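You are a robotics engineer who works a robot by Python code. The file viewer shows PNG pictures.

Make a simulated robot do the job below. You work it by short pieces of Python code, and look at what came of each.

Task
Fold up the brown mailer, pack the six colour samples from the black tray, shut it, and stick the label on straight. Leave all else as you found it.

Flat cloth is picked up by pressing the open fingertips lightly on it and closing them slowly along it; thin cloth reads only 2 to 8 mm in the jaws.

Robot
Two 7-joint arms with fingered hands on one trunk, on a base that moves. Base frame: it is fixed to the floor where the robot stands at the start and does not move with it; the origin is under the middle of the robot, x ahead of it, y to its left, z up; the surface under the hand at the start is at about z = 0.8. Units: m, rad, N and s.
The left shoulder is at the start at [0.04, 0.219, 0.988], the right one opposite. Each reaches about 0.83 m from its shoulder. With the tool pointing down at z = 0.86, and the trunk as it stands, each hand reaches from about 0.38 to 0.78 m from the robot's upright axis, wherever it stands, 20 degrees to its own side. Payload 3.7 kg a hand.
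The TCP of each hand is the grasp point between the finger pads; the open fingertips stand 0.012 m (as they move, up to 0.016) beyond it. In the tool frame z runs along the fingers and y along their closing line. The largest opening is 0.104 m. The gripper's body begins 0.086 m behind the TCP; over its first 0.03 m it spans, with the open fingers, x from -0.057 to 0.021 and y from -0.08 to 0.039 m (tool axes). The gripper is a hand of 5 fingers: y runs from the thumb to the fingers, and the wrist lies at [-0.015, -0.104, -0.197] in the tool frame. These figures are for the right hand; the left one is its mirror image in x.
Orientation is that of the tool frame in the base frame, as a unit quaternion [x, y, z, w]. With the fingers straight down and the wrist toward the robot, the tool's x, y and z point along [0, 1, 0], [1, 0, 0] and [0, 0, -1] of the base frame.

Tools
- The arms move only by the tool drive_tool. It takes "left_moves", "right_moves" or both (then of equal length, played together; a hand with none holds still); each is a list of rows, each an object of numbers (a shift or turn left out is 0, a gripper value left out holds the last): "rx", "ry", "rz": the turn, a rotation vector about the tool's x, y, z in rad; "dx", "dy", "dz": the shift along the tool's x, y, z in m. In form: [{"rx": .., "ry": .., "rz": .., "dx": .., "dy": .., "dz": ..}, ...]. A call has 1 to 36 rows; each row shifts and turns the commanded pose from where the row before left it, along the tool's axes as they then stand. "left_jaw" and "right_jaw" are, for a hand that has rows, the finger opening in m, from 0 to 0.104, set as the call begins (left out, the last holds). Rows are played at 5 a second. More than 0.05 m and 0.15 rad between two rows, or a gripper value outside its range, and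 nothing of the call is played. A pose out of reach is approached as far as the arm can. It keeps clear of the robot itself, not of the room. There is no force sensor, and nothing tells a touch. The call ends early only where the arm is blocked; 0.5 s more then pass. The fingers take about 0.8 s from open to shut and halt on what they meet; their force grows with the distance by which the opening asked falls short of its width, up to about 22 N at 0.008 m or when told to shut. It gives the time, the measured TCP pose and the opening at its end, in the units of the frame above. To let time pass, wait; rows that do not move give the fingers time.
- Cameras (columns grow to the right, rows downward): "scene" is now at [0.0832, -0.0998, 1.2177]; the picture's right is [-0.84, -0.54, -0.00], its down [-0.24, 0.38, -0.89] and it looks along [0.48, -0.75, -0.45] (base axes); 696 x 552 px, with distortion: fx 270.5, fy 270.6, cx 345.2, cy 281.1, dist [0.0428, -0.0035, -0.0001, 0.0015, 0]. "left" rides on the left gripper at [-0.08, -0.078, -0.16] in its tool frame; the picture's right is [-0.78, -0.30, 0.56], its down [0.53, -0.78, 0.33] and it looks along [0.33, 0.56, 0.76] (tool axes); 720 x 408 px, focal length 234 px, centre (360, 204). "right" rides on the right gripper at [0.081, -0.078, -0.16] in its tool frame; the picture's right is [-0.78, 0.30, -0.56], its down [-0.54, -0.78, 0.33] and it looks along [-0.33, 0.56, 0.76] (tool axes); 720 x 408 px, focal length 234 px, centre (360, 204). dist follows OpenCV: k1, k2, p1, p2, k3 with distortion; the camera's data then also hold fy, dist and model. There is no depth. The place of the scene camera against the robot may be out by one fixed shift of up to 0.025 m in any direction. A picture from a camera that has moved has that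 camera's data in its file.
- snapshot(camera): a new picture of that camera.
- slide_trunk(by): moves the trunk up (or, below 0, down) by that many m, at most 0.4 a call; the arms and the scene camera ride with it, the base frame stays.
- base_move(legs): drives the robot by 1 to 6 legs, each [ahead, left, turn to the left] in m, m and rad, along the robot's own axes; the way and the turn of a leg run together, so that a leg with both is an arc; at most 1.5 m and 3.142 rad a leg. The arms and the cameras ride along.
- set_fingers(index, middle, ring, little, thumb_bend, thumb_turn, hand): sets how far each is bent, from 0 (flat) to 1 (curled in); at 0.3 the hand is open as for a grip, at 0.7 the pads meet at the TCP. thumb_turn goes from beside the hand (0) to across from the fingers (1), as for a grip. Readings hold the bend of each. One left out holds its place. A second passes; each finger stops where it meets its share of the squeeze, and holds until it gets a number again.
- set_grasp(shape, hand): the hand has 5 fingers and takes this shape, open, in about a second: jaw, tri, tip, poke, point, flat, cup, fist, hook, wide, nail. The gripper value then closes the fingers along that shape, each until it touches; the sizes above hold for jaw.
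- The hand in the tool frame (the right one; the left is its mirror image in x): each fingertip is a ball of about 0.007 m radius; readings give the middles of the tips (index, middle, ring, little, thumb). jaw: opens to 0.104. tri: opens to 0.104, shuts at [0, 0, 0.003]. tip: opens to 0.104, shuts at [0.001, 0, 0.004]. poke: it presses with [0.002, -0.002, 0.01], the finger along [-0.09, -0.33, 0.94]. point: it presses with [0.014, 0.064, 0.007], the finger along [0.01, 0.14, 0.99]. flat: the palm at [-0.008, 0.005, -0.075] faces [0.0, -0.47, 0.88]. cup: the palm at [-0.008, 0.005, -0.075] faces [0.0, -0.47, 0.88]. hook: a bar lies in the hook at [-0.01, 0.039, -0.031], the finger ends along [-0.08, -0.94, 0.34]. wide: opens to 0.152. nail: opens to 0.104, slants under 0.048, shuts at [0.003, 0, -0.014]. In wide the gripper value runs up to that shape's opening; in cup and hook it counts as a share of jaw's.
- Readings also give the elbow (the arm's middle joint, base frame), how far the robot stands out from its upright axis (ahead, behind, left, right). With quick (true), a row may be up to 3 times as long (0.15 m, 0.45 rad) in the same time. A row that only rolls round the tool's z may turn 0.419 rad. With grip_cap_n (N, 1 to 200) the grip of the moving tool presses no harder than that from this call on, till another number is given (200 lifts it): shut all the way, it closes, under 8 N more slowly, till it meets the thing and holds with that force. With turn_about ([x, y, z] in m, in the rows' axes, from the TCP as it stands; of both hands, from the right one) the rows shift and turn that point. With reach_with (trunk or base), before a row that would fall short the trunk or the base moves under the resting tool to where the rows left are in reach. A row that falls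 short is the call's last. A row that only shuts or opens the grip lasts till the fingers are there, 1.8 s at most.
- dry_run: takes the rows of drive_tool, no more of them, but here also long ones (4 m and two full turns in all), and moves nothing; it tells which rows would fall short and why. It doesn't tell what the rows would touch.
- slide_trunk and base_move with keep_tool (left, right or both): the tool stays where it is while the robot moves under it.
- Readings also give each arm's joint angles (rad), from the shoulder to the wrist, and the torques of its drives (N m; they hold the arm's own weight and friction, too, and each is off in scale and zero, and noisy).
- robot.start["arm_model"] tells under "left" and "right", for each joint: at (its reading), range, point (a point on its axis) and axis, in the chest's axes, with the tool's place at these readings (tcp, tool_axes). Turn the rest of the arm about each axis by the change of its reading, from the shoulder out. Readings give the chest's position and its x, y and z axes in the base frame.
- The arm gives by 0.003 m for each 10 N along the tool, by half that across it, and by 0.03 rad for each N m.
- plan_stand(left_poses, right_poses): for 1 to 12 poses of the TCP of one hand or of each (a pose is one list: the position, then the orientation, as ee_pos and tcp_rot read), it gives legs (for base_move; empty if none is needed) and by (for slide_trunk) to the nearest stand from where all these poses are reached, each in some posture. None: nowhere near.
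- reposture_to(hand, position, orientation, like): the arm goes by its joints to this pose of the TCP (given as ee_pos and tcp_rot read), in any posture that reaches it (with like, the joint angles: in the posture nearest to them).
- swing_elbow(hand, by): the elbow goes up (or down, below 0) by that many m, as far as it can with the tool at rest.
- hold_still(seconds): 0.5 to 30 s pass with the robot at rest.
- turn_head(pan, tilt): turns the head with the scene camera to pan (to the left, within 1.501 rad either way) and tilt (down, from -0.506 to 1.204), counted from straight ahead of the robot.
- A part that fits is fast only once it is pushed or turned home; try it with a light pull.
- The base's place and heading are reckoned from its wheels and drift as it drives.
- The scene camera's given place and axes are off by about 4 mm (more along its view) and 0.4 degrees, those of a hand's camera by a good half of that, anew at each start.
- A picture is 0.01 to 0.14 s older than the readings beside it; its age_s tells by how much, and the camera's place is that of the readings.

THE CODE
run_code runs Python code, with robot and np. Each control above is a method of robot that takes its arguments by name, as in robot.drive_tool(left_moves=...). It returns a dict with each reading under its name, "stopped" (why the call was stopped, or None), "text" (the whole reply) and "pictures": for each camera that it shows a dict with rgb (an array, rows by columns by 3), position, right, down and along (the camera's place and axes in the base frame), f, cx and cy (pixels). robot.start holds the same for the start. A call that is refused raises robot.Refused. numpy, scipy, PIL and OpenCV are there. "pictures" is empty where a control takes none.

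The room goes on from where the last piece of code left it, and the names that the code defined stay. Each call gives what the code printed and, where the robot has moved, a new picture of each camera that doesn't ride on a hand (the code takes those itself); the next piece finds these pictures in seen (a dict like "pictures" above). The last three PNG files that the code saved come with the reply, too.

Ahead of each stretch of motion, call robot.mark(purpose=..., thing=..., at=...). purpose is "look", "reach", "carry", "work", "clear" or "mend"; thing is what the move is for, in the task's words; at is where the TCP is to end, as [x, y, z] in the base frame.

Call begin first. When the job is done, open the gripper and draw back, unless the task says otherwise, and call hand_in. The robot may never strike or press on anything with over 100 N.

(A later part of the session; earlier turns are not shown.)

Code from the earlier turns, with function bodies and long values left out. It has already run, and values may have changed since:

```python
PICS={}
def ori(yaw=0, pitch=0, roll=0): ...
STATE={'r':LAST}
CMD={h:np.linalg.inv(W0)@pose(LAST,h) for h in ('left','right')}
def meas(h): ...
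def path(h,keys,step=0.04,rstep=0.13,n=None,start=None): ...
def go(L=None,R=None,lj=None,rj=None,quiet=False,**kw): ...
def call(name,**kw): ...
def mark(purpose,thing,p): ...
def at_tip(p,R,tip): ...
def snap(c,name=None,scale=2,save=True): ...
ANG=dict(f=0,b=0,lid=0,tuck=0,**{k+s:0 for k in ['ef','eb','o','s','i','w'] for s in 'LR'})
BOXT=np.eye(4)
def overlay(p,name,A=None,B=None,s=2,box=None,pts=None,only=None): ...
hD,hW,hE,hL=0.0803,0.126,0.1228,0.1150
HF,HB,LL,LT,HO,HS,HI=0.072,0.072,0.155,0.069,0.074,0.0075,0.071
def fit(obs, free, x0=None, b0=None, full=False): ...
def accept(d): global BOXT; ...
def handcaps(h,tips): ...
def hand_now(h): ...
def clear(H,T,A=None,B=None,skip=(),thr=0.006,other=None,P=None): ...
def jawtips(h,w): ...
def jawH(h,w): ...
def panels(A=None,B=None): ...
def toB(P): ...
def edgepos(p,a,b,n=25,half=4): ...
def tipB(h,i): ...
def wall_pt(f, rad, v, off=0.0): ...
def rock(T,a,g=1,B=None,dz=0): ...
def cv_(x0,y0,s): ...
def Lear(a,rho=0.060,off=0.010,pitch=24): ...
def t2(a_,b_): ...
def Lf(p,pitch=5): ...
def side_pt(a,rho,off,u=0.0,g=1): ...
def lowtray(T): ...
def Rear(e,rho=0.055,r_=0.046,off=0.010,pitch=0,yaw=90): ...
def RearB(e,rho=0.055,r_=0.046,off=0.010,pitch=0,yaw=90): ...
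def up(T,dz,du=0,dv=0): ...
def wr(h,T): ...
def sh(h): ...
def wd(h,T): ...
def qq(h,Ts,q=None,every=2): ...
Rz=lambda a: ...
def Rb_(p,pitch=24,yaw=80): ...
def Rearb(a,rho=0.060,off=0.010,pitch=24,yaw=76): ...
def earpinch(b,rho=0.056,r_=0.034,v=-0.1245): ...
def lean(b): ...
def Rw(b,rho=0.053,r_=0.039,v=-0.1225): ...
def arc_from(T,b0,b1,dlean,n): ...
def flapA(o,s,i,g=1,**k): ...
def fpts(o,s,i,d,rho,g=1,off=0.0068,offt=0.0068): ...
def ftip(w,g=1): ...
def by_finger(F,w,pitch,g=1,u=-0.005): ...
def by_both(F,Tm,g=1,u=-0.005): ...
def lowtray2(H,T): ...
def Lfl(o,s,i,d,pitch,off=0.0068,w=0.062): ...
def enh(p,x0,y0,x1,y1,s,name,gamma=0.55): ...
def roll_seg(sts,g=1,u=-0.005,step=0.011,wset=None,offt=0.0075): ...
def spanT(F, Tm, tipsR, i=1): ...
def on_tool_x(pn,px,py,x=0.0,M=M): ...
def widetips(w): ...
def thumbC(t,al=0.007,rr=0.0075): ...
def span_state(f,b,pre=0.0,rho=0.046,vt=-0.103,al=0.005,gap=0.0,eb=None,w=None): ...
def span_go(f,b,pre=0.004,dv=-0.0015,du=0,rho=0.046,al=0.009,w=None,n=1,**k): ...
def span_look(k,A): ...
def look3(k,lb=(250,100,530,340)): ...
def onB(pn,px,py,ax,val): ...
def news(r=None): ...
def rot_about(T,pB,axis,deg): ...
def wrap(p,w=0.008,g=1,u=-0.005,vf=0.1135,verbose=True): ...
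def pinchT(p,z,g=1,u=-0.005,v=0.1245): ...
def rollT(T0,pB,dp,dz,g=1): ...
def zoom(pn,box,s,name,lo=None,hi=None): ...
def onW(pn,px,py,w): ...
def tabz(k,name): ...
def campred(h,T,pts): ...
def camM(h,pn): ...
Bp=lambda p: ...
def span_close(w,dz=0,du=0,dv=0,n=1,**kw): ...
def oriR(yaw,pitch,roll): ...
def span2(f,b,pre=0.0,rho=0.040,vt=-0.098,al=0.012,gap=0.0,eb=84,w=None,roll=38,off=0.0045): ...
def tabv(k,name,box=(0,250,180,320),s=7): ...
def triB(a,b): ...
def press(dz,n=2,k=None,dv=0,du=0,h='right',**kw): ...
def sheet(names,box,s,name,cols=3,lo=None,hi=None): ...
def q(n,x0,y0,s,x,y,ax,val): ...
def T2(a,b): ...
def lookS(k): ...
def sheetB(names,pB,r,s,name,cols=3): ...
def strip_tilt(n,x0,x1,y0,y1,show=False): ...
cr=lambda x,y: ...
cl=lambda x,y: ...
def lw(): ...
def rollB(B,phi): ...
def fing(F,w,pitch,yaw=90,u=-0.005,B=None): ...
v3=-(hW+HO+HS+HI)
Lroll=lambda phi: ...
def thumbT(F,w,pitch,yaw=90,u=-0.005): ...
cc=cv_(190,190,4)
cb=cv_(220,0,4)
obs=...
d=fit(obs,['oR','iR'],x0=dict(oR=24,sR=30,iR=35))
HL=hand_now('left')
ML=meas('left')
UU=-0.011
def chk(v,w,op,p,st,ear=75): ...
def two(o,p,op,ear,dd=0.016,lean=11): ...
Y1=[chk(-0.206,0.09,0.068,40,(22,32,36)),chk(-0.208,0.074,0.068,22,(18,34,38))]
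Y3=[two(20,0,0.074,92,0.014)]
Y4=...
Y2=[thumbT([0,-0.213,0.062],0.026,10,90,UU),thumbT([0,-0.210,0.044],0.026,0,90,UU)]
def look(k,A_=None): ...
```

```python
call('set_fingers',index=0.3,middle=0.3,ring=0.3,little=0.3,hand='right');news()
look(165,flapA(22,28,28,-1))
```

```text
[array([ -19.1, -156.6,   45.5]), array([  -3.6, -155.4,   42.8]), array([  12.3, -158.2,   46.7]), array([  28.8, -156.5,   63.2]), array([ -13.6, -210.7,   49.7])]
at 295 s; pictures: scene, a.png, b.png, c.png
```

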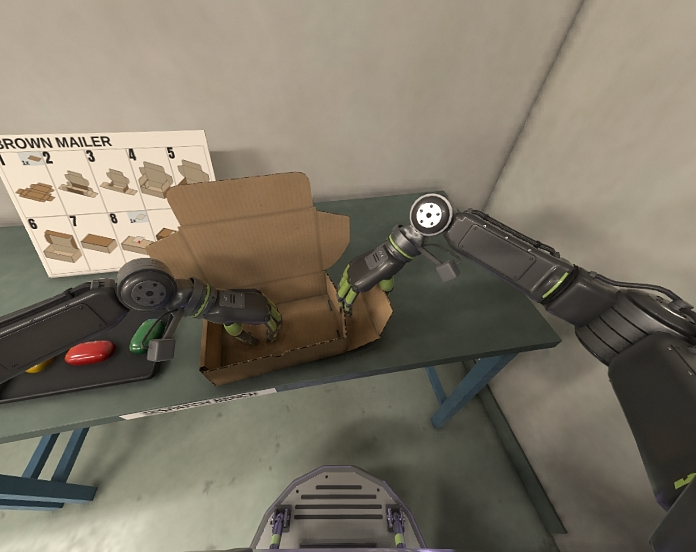

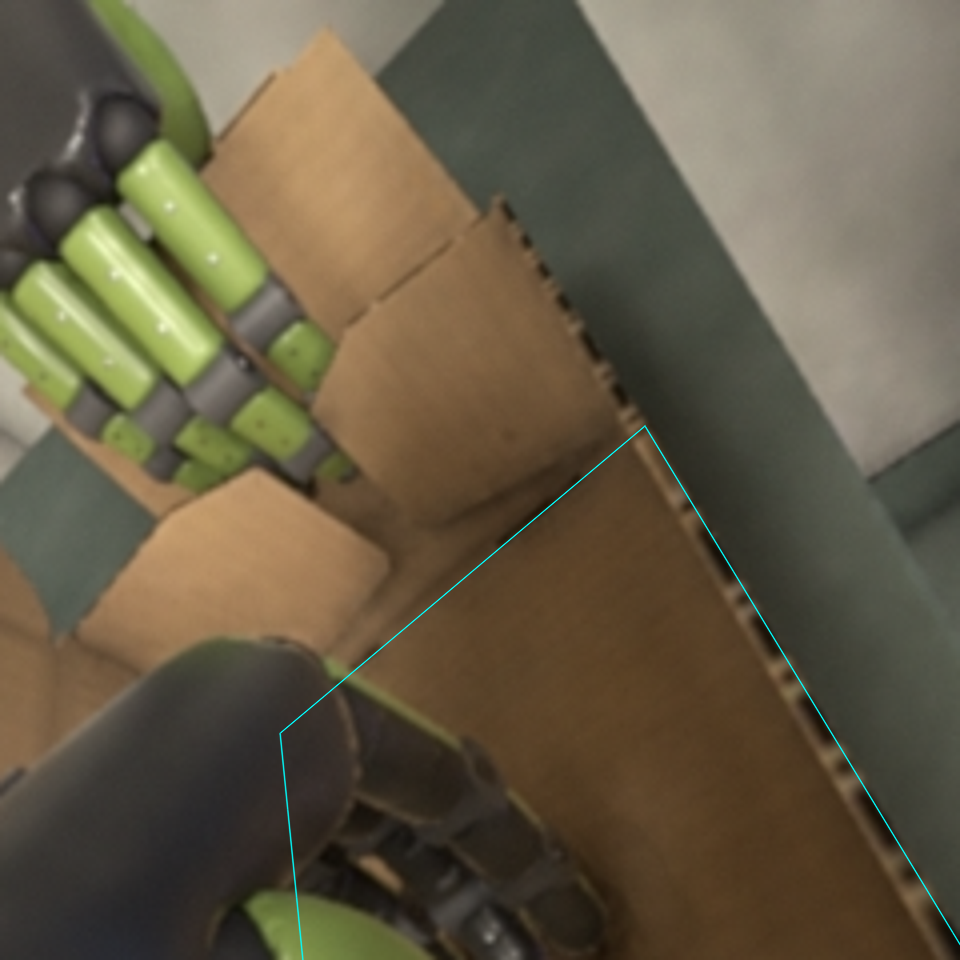

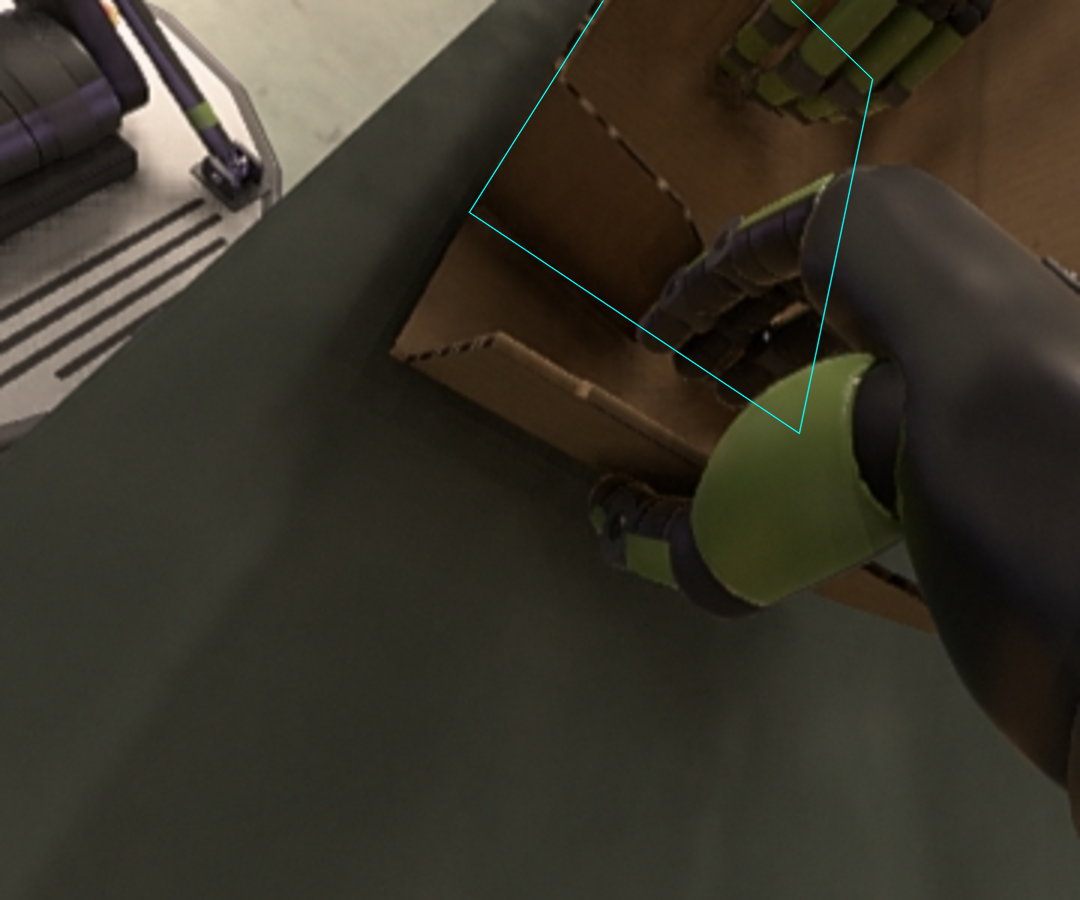

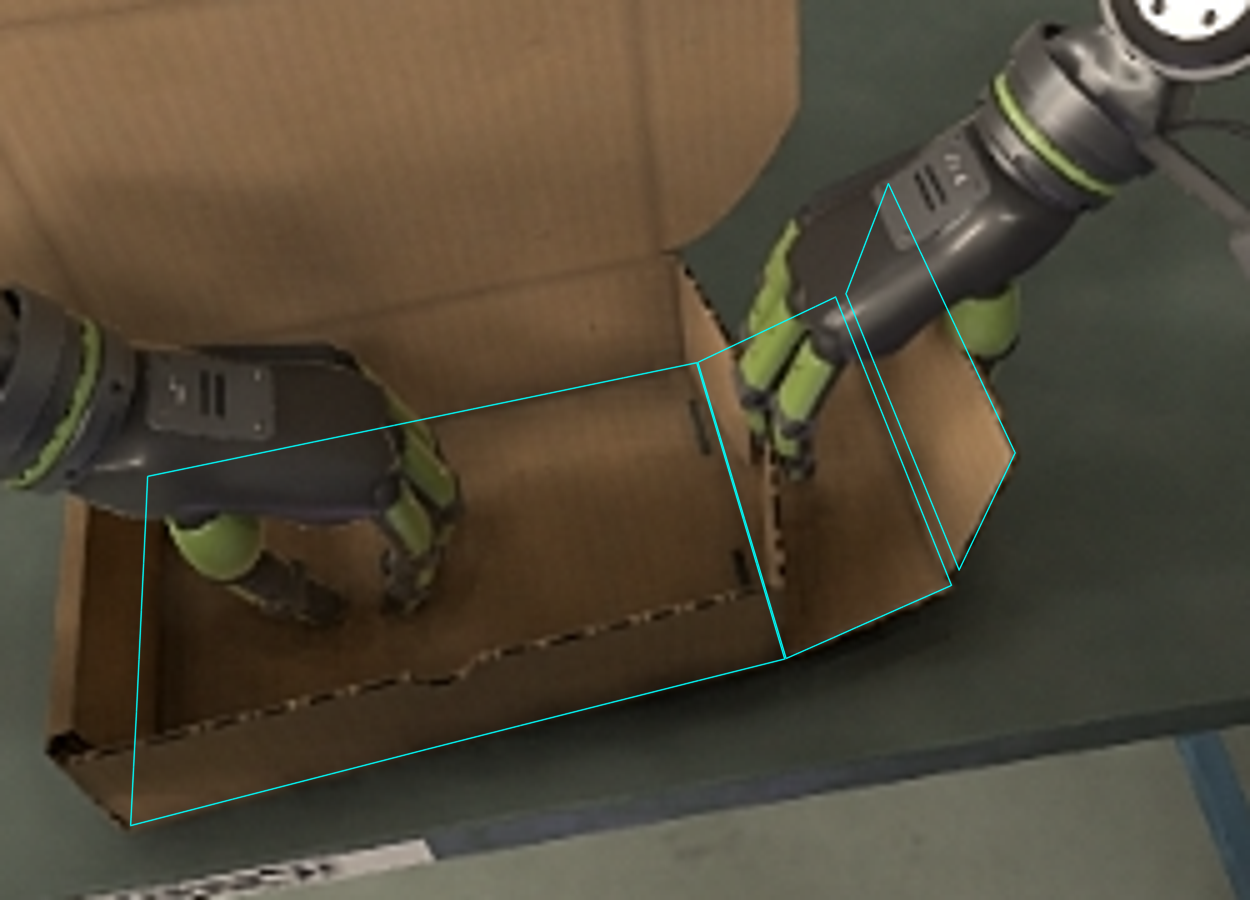

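```python
print(STATE['r']['right_bend'])
TT=np.array(STATE['r']['right_fingertips'][4]);ERR=meas('right')[:3,3]-CMD['right'][:3,3];print(TT,ERR)
def thA(v,w,p,u=-0.011):return up(BOXT@at_tip([u,v,w],ori(90,p),TT),-0.003,0.003,0)
def st(o,slope,p,dd=0.018):
    F,_=fpts(o,(slope-o)/2,(slope-o)/2,dd,0.03,-1);T=thA(F[1],F[2],p);print(o,F.round(4),(np.linalg.inv(BOXT)@T@np.r_[STATE['r']['right_fingertips'][0],1])[:3].round(3));return T
Z1=[thA(-0.204,0.051,-3),st(33,92,-9),st(45,94,-14)]
mark('work','right outer wall of the mailer',Z1[-1][:3,3])
go(R=path('right',Z1,step=0.009,rstep=0.06));news()
look(166,flapA(45,24,25,-1))
```

```text
[0.5, 0.49, 0.51, 0.52, 0.56, 1.0]
[-0.0005 -0.0227  0.0007] [-0.0031  0.0005  0.0035]
33 [ 0.     -0.1994  0.0658] [-0.014 -0.147  0.05 ]
45 [ 0.     -0.1886  0.0786] [-0.014 -0.138  0.058]
right pos [-0.0015 -0.0469  0.0724] err mm [-1.6 -0.6  3.1] rot 0.012 w 0.0567 q [ 1.28  0.44 -1.25  1.61  1.57 -1.46 -0.71] elb [-0.16 -0.32  0.24]
   tips [[-12.8, 0.5, 55.0], [4.1, 10.3, 54.9], [19.1, 11.7, 57.3], [35.2, 12.9, 76.2], [-0.1, -66.9, 74.6]]
[array([ -15.8, -118.7,   56.5]), array([   2.2, -111. ,   56.4]), array([  17.2, -111.3,   58.8]), array([  33.3, -112.1,   77.7]), array([ -11.1, -187.1,   76.1])]
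at 297 s; pictures: scene, a.png, b.png, c.png
```

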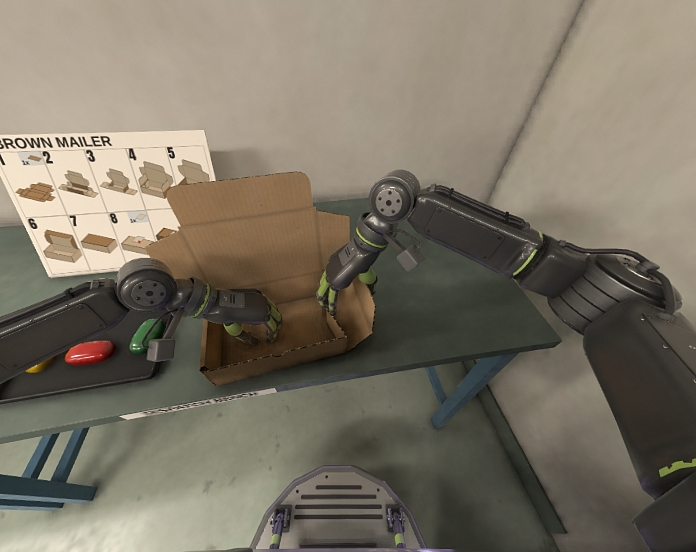

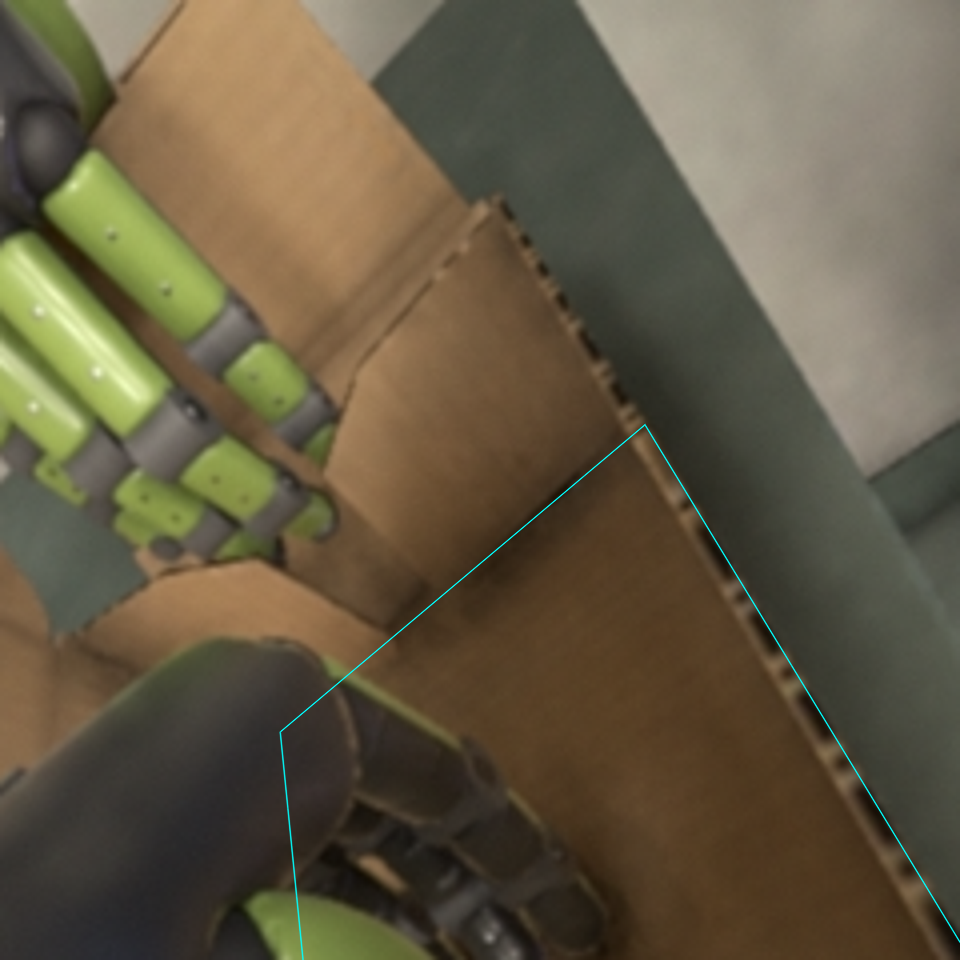

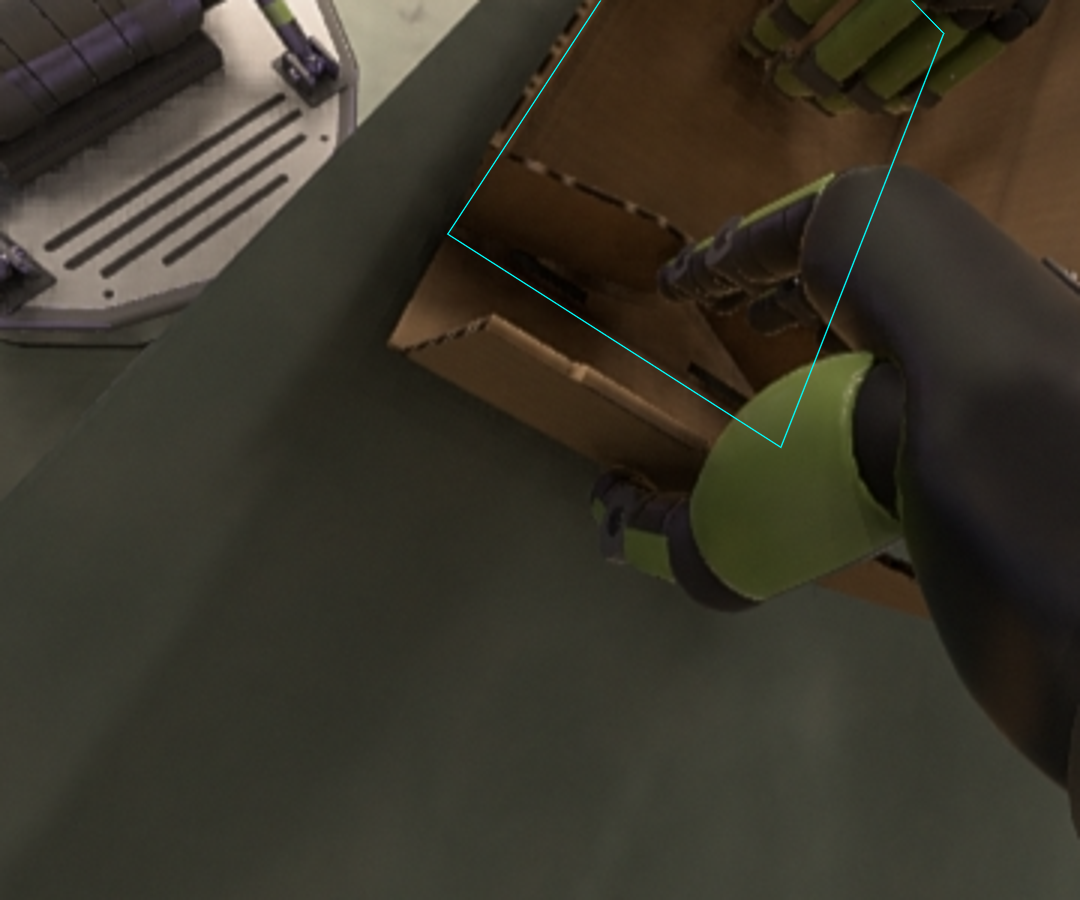

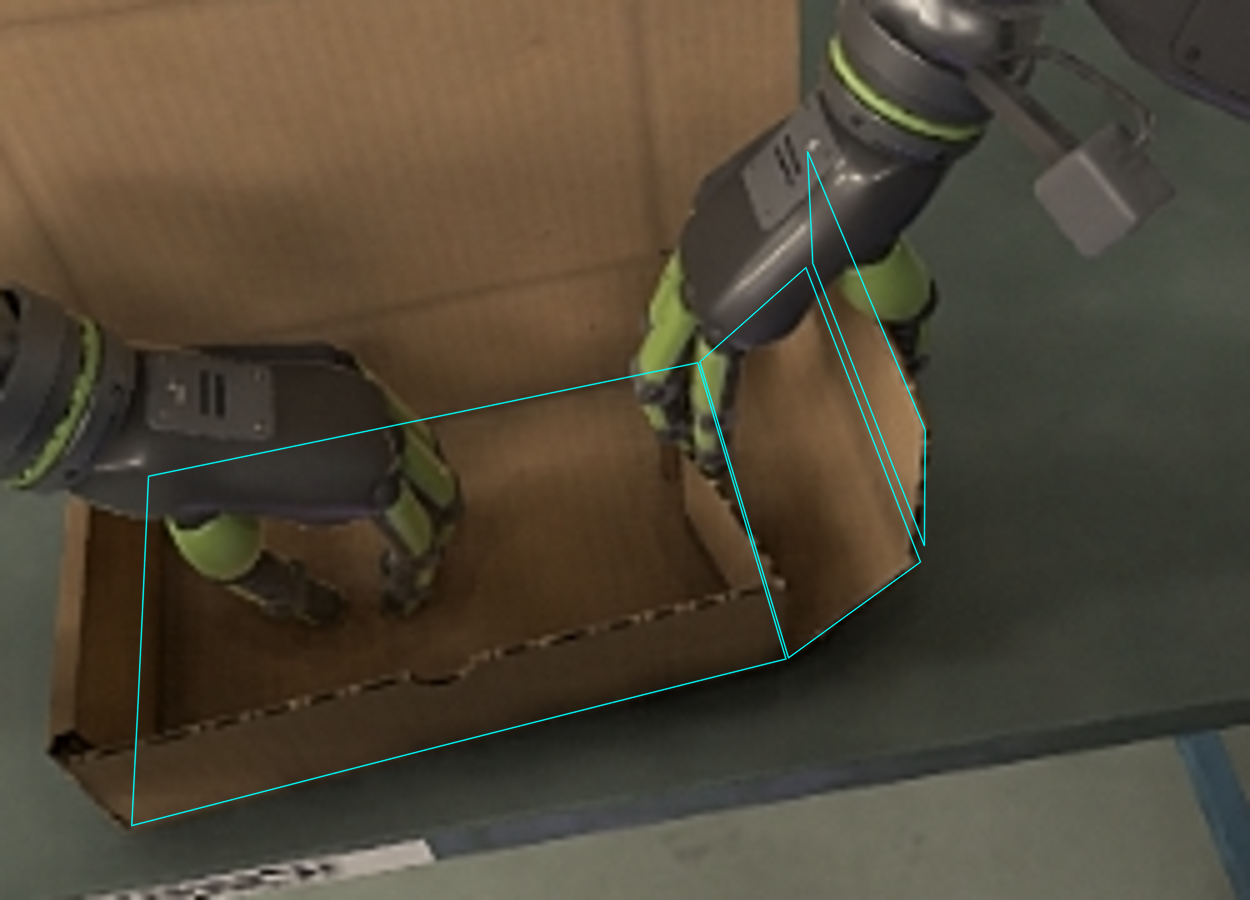

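```python
TT=np.array(STATE['r']['right_fingertips'][4]);print(TT,STATE['r']['right_bend'])
tips=jawtips('right',0.104);tips[4]=TT;H=handcaps('right',tips);HL=hand_now('left');ML=meas('left')
S2=((53,93,-3,0.017),(64,96,8,0.019),(77,101,20,0.021),(88,109,33,0.024),(89,124,47,0.027),(89,140,60,0.028))
Z2=[]
for a in S2:
    T=st(*a);Z2.append(T);print('   ',clear(H,up(T,0.003,-0.002),flapA(a[0],(a[1]-a[0])/2,(a[1]-a[0])/2,-1,efR=90,ebR=90),thr=0.008,other=(HL,ML)))
R=path('right',Z2,step=0.016,rstep=0.1);print(len(R));qq('right',R,every=4)
mark('work','right side wall of the mailer',R[-1][:3,3])
go(R=R);news()
look(167,flapA(89,25,26,-1))
```

```text
[ 0.0007 -0.0199  0.0028] [0.35, 0.3, 0.31, 0.36, 0.58, 1.0]
53 [ 0.     -0.1809  0.0845] [-0.014 -0.11   0.076]
    {'t0-iR': 1, 't1-iR': -1, 't2-iR': 0}
64 [ 0.     -0.1671  0.0947] [-0.014 -0.097  0.099]
    {'t1-iR': 4, 't2-iR': 0}
77 [ 0.     -0.1484  0.1032] [-0.014 -0.081  0.122]
    {'t2-iR': 0}
88 [ 0.     -0.1292  0.1084] [-0.014 -0.069  0.142]
    {'t2-iR': 0}
89 [ 0.     -0.1188  0.1099] [-0.014 -0.069  0.157]
    {'t2-iR': 0}
89 [ 0.     -0.1101  0.107 ] [-0.014 -0.073  0.164]
    {'t2-iR': 0}
13
0 [ 0.001 -0.044  0.076] wd 0.456 [ 1.25  0.47 -1.2   1.59  1.64 -1.43 -0.79]  margin 0.58
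4 [-0.002 -0.019  0.103] wd 0.461 [ 1.1   0.52 -1.02  1.56  1.88 -1.3  -0.96]  margin 0.7
8 [-0.005  0.008  0.119] wd 0.474 [ 0.91  0.49 -0.86  1.5   2.12 -1.23 -1.18]  margin 0.74
12 [-0.006  0.017  0.121] wd 0.501 [ 0.71  0.39 -0.71  1.35  2.37 -1.29 -1.45]  margin 0.49
right pos [-0.0082  0.0169  0.1253] err mm [-1.9 -0.3  4.2] rot 0.01 w 0.0621 q [ 0.7   0.4  -0.69  1.38  2.36 -1.27 -1.44] elb [-0.24 -0.3   0.1 ]
   tips [[-18.0, 48.2, 175.1], [-0.3, 50.0, 174.9], [16.4, 49.8, 177.5], [32.6, 33.3, 184.0], [-7.9, 8.5, 109.4]]
[array([-15.3, -70.7, 176.6]), array([  2.5, -71.1, 176.4]), array([ 19. , -73.2, 179. ]), array([ 33.2, -91.5, 185.5]), array([ -10. , -111.3,  110.9])]
at 300 s; pictures: scene, a.png, b.png, c.png
```

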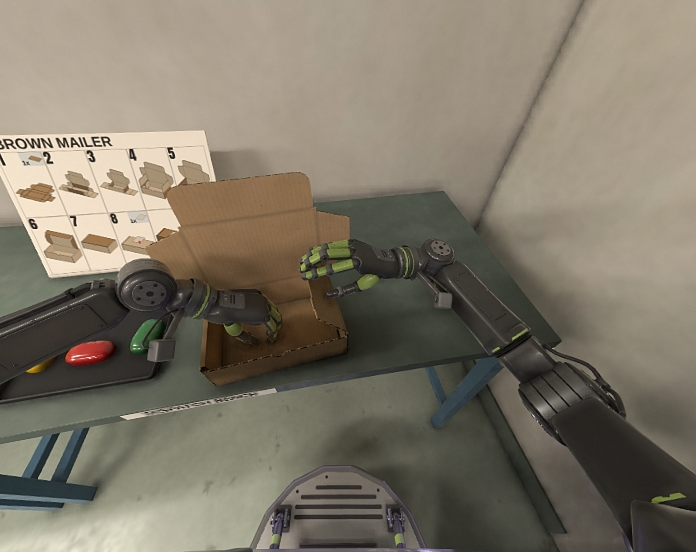

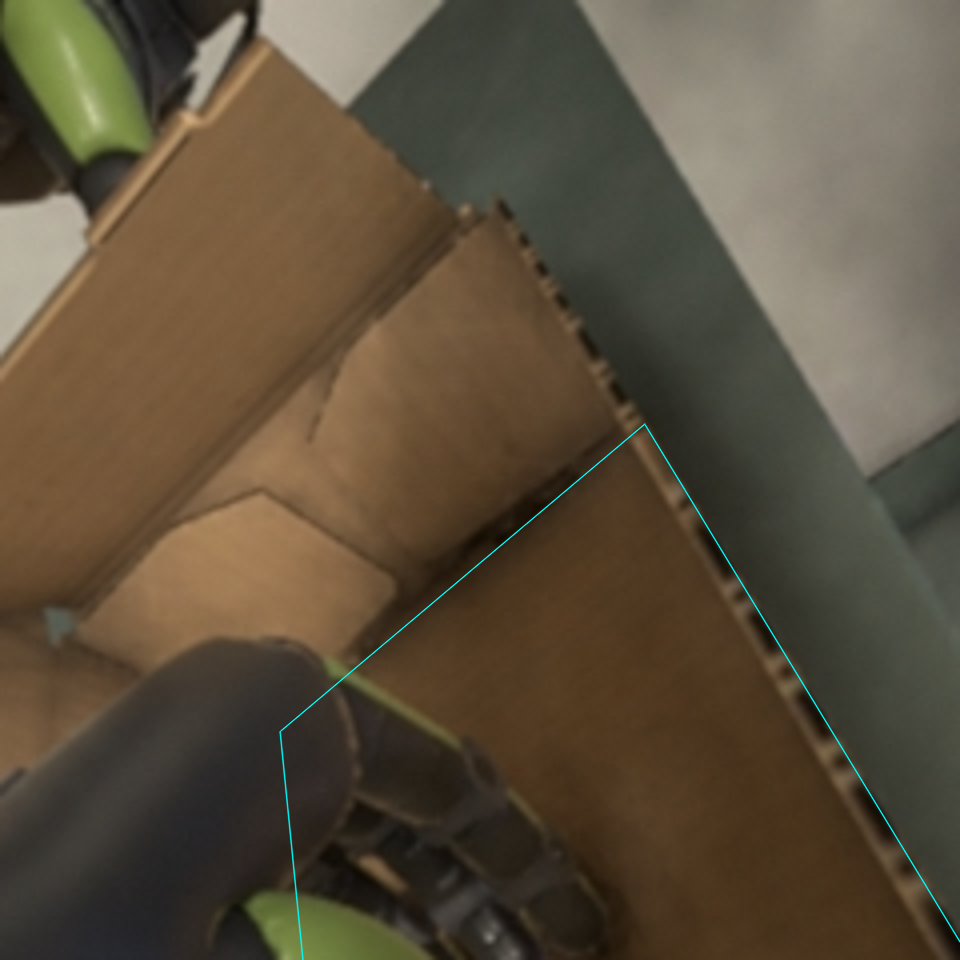

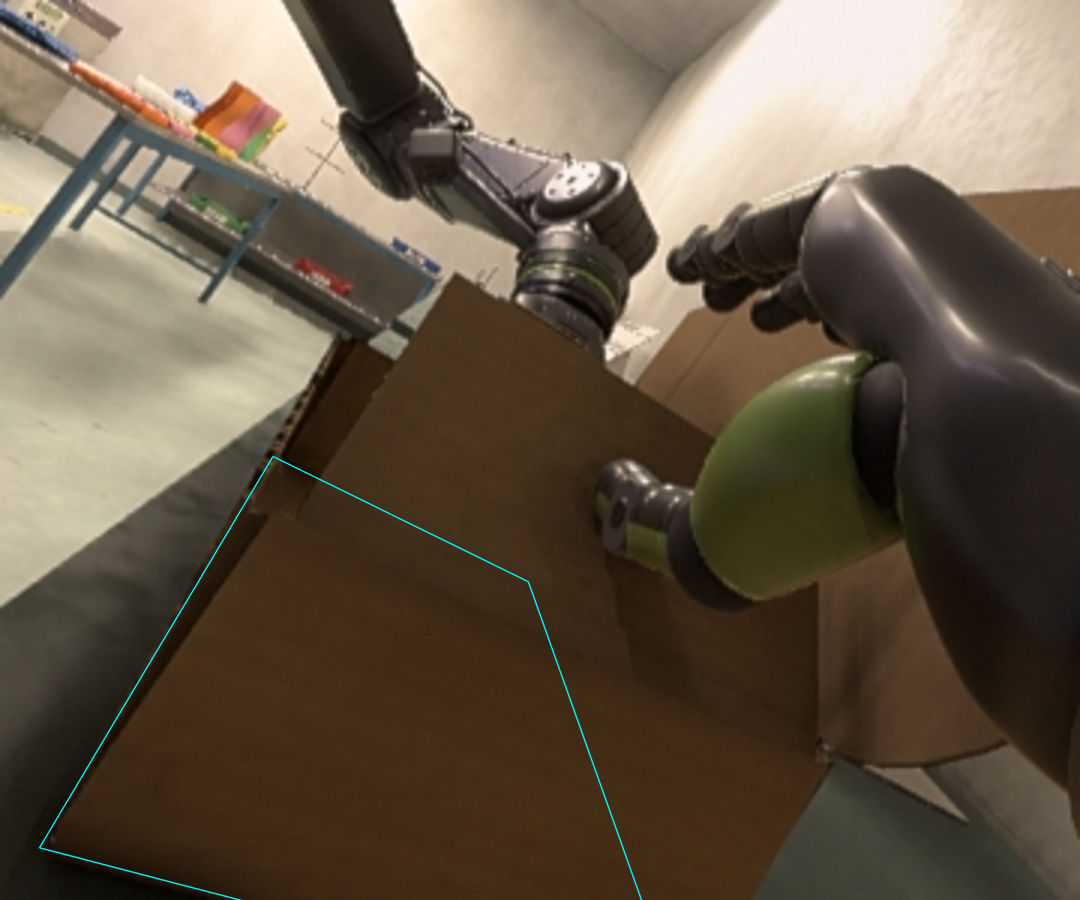

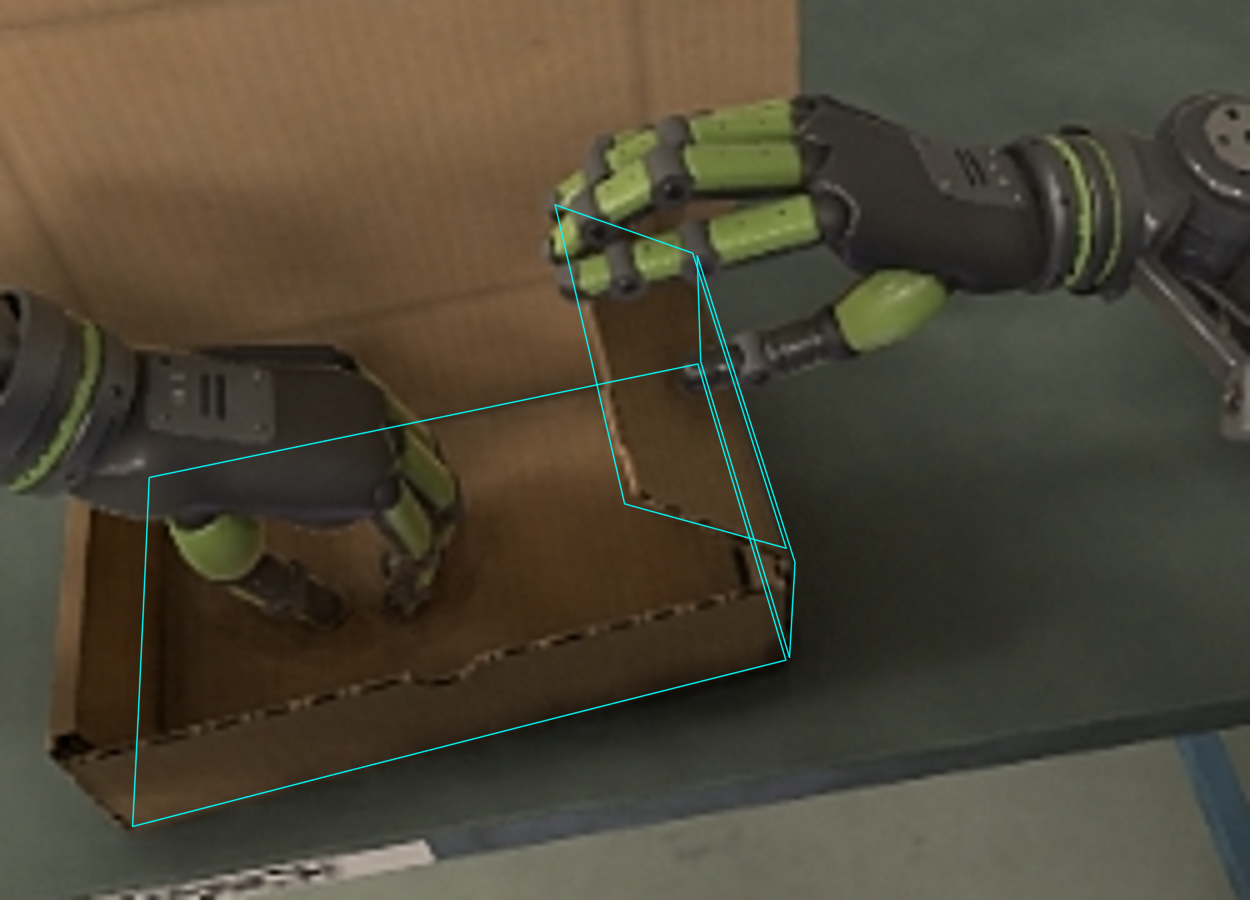

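```python
cs=cv_(190,220,5);cl=cv_(220,0,4);cr=cv_(140,100,3)
obs=[('s167','iR',(-0.0737,v3),*cs(638,497)),('s167','oR',(-hD,-hW-HO),*cs(790,560)),('s167','base',(-hD,hW+0.0015,0),*cs(132,826)),('l167','iR',(-0.0737,v3),*cl(263,40)),('l167','oR',(-hD,-hW-HO),*cl(468,208)),
('r167','iR',(-0.0737,v3,0),*cr(457,274)),('r167','oR',(-hD,-hW-HO,0),*cr(250,511)),('r167','oR',(hD,-hW-HO,0),*cr(828,762)),('r167','oR',(-hD,-hW,0),*cr(48,840))]
d=fit(obs,['u','v','yaw','oR','iR'],x0=dict(oR=90,sR=21,iR=21));accept(d);ANG.update(sR=21,efR=90,ebR=90)
sl=ANG['oR']+ANG['sR']+ANG['iR'];Tt=tipB('right',4);print('slope',sl,'thumb',Tt,[fpts(ANG['oR'],21,ANG['iR'],dd,0.03,-1)[0].round(4) for dd in (0.025,0.03)])
def fA(v,w,op,p,u=-0.009):return up(BOXT@at_tip([u,v,w],ori(90,p),ftip(op,-1)[0]),-0.0035,0.002,0)
F1,_=fpts(90,(sl-90)/2,(sl-90)/2,0.056,0.03,-1);F2,_=fpts(90,26,27,0.057,0.03,-1)
Z3=[fA(F1[1],F1[2],0.012,180-sl),fA(F2[1],F2[2],0.012,26)]
print(F1,F2,[(np.linalg.inv(BOXT)@T)[:3,3].round(4) for T in [CMD['right']]+Z3])
```

```text
{'u': -0.0119, 'v': 0.1234, 'yaw': 6.8679, 'oR': 87.3143, 'iR': 24.8051} res [ 0.  -1.8  0.2  0.4 -2.6  1.   3.3 -0.5  2.4 -1.5 -0.3 -3.1  7.1 -0.5
  1.4  2.3 -1.9 -0.3]
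slope 133.11941478255963 thumb [-0.0098 -0.1145  0.1109] [array([ 0.    , -0.118 ,  0.1067]), array([ 0.    , -0.1146,  0.1103])]
[ 0.     -0.093   0.1293] [ 0.     -0.0843  0.1235] [array([-0.0071, -0.1062,  0.1226]), array([-0.007 , -0.1051,  0.119 ]), array([-0.007 , -0.098 ,  0.1179])]
at 300 s; pictures: none, as the robot has not moved
```

```python
accept(dict(v=0.122,oR=89))
F1,_=fpts(89,22,22,0.056,0.03,-1);F2,_=fpts(89,26,27,0.056,0.03,-1)
Z3=[fA(F1[1],F1[2],0.012,48),fA(F2[1],F2[2],0.012,26)]
R=[CMD['right']]+path('right',Z3,rstep=0.1)
mark('work','right inner wall of the mailer',R[-1][:3,3])
go(R=R,rj=0.012);news()
print([np.round(tipB('right',i)*1e3,1) for i in range(5)])
look(168,flapA(89,26,27,-1))
```

```text
right pos [-0.0076  0.019   0.1196] err mm [-0.8 -2.   3.1] rot 0.006 w 0.0141 q [ 1.03  0.48 -0.97  1.57  1.97 -1.21 -1.01] elb [-0.2  -0.33  0.18]
   tips [[-15.1, 28.0, 122.2], [0.5, 34.3, 123.4], [18.7, 34.2, 125.0], [32.7, 32.3, 137.6], [-9.1, 16.4, 118.4]]
[array([-14.4, -93. , 123.7]), array([  1.8, -88.5, 124.9]), array([ 19.9, -90.8, 126.5]), array([ 33.5, -94.4, 139.1]), array([  -9.9, -105.2,  119.9])]
[array([-14.4, -93. , 123.7]), array([  1.8, -88.5, 124.9]), array([ 19.9, -90.8, 126.5]), array([ 33.5, -94.4, 139.1]), array([  -9.9, -105.2,  119.9])]
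at 305 s; pictures: scene, a.png, b.png, c.png
```

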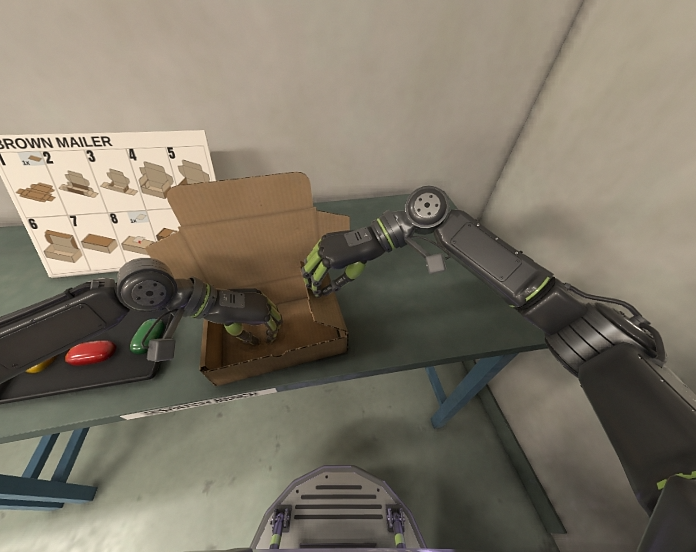

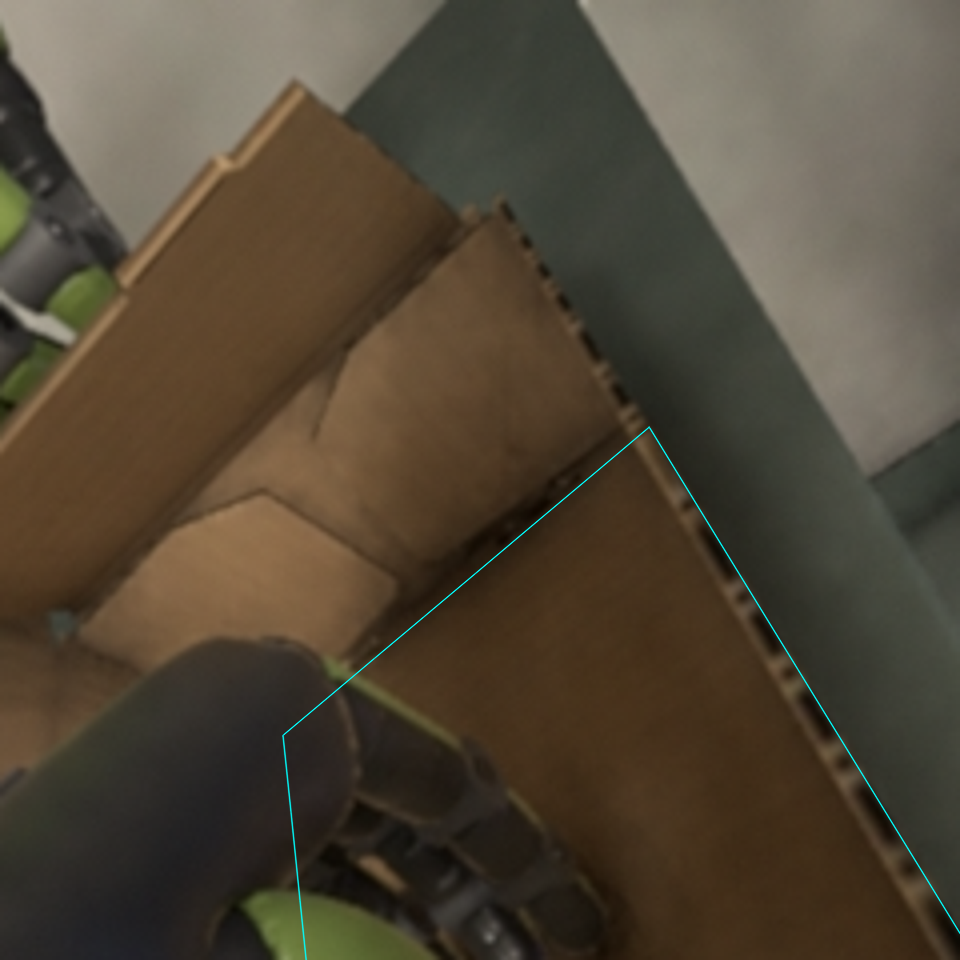

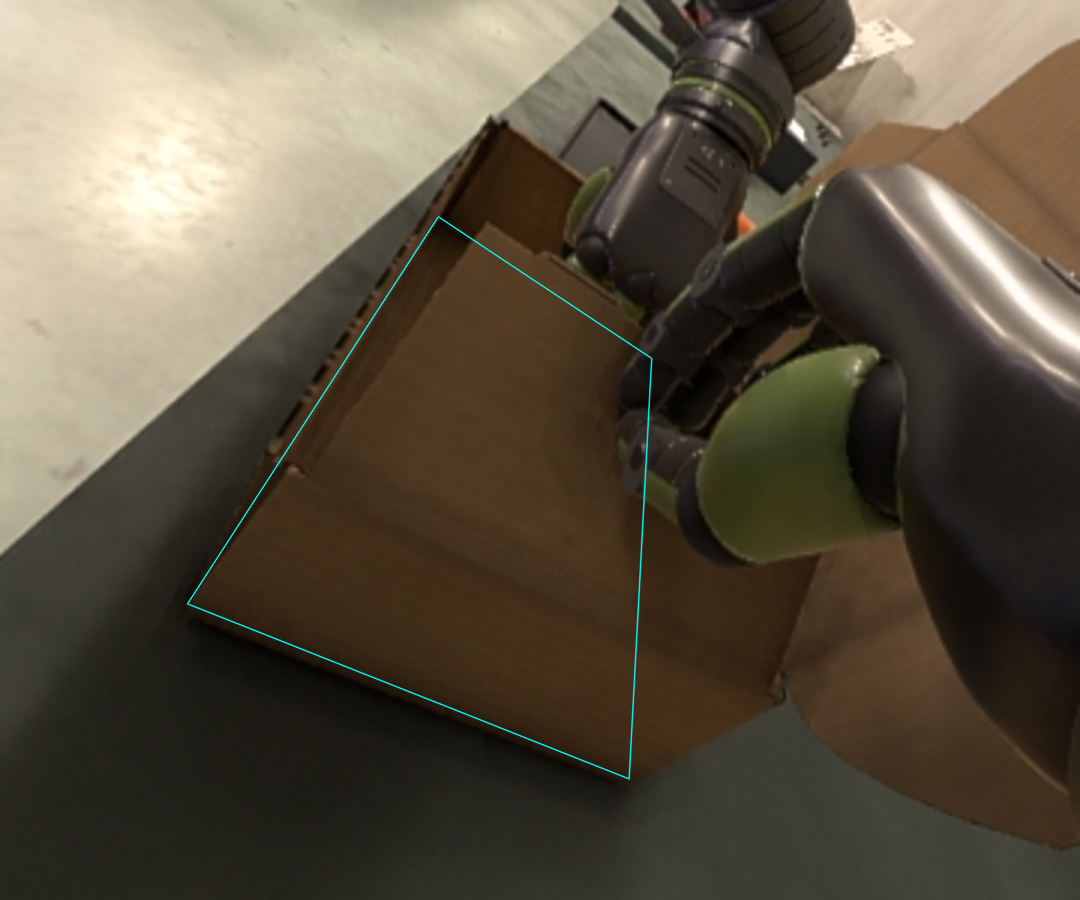

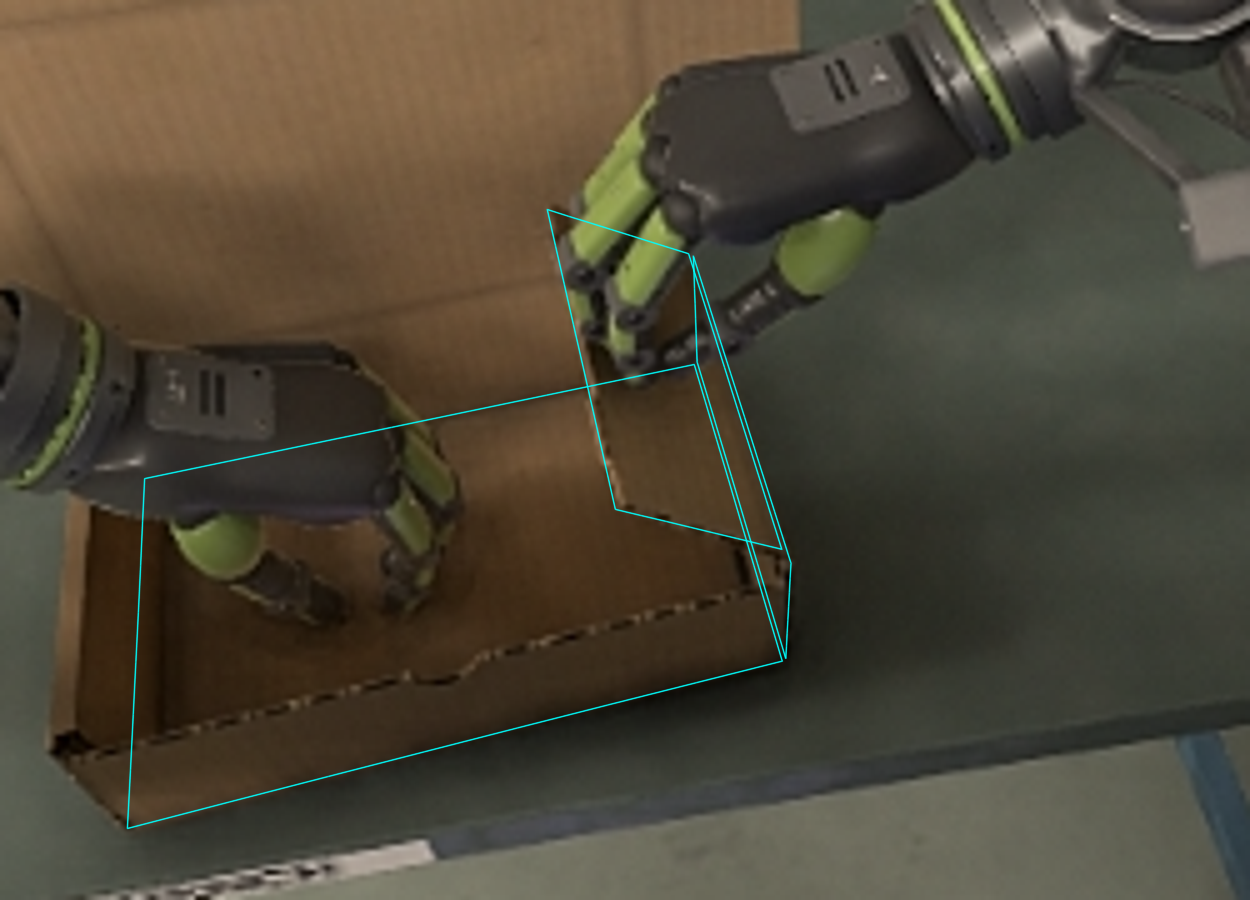

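```python
call('set_fingers',thumb_bend=0.3,hand='right');news();print(STATE['r']['right_bend'],STATE['r']['right_fingertips'])
look(169,flapA(89,25,26,-1))
```

```text
[0.7, 0.65, 0.65, 0.65, 0.35, 1.0] [[0.0064, 0.01, 0.0019], [-0.0098, 0.0145, 0.0029], [-0.0279, 0.0132, 0.0006], [-0.0416, 0.0155, -0.0122], [-0.0045, -0.0409, 0.0038]]
[array([-14.3, -92.9, 123.6]), array([  1.9, -88.5, 124.8]), array([ 20. , -90.8, 126.4]), array([ 33.6, -94.4, 139. ]), array([  -3.5, -138. ,   99.8])]
at 307 s; pictures: scene, a.png, b.png, c.png
```

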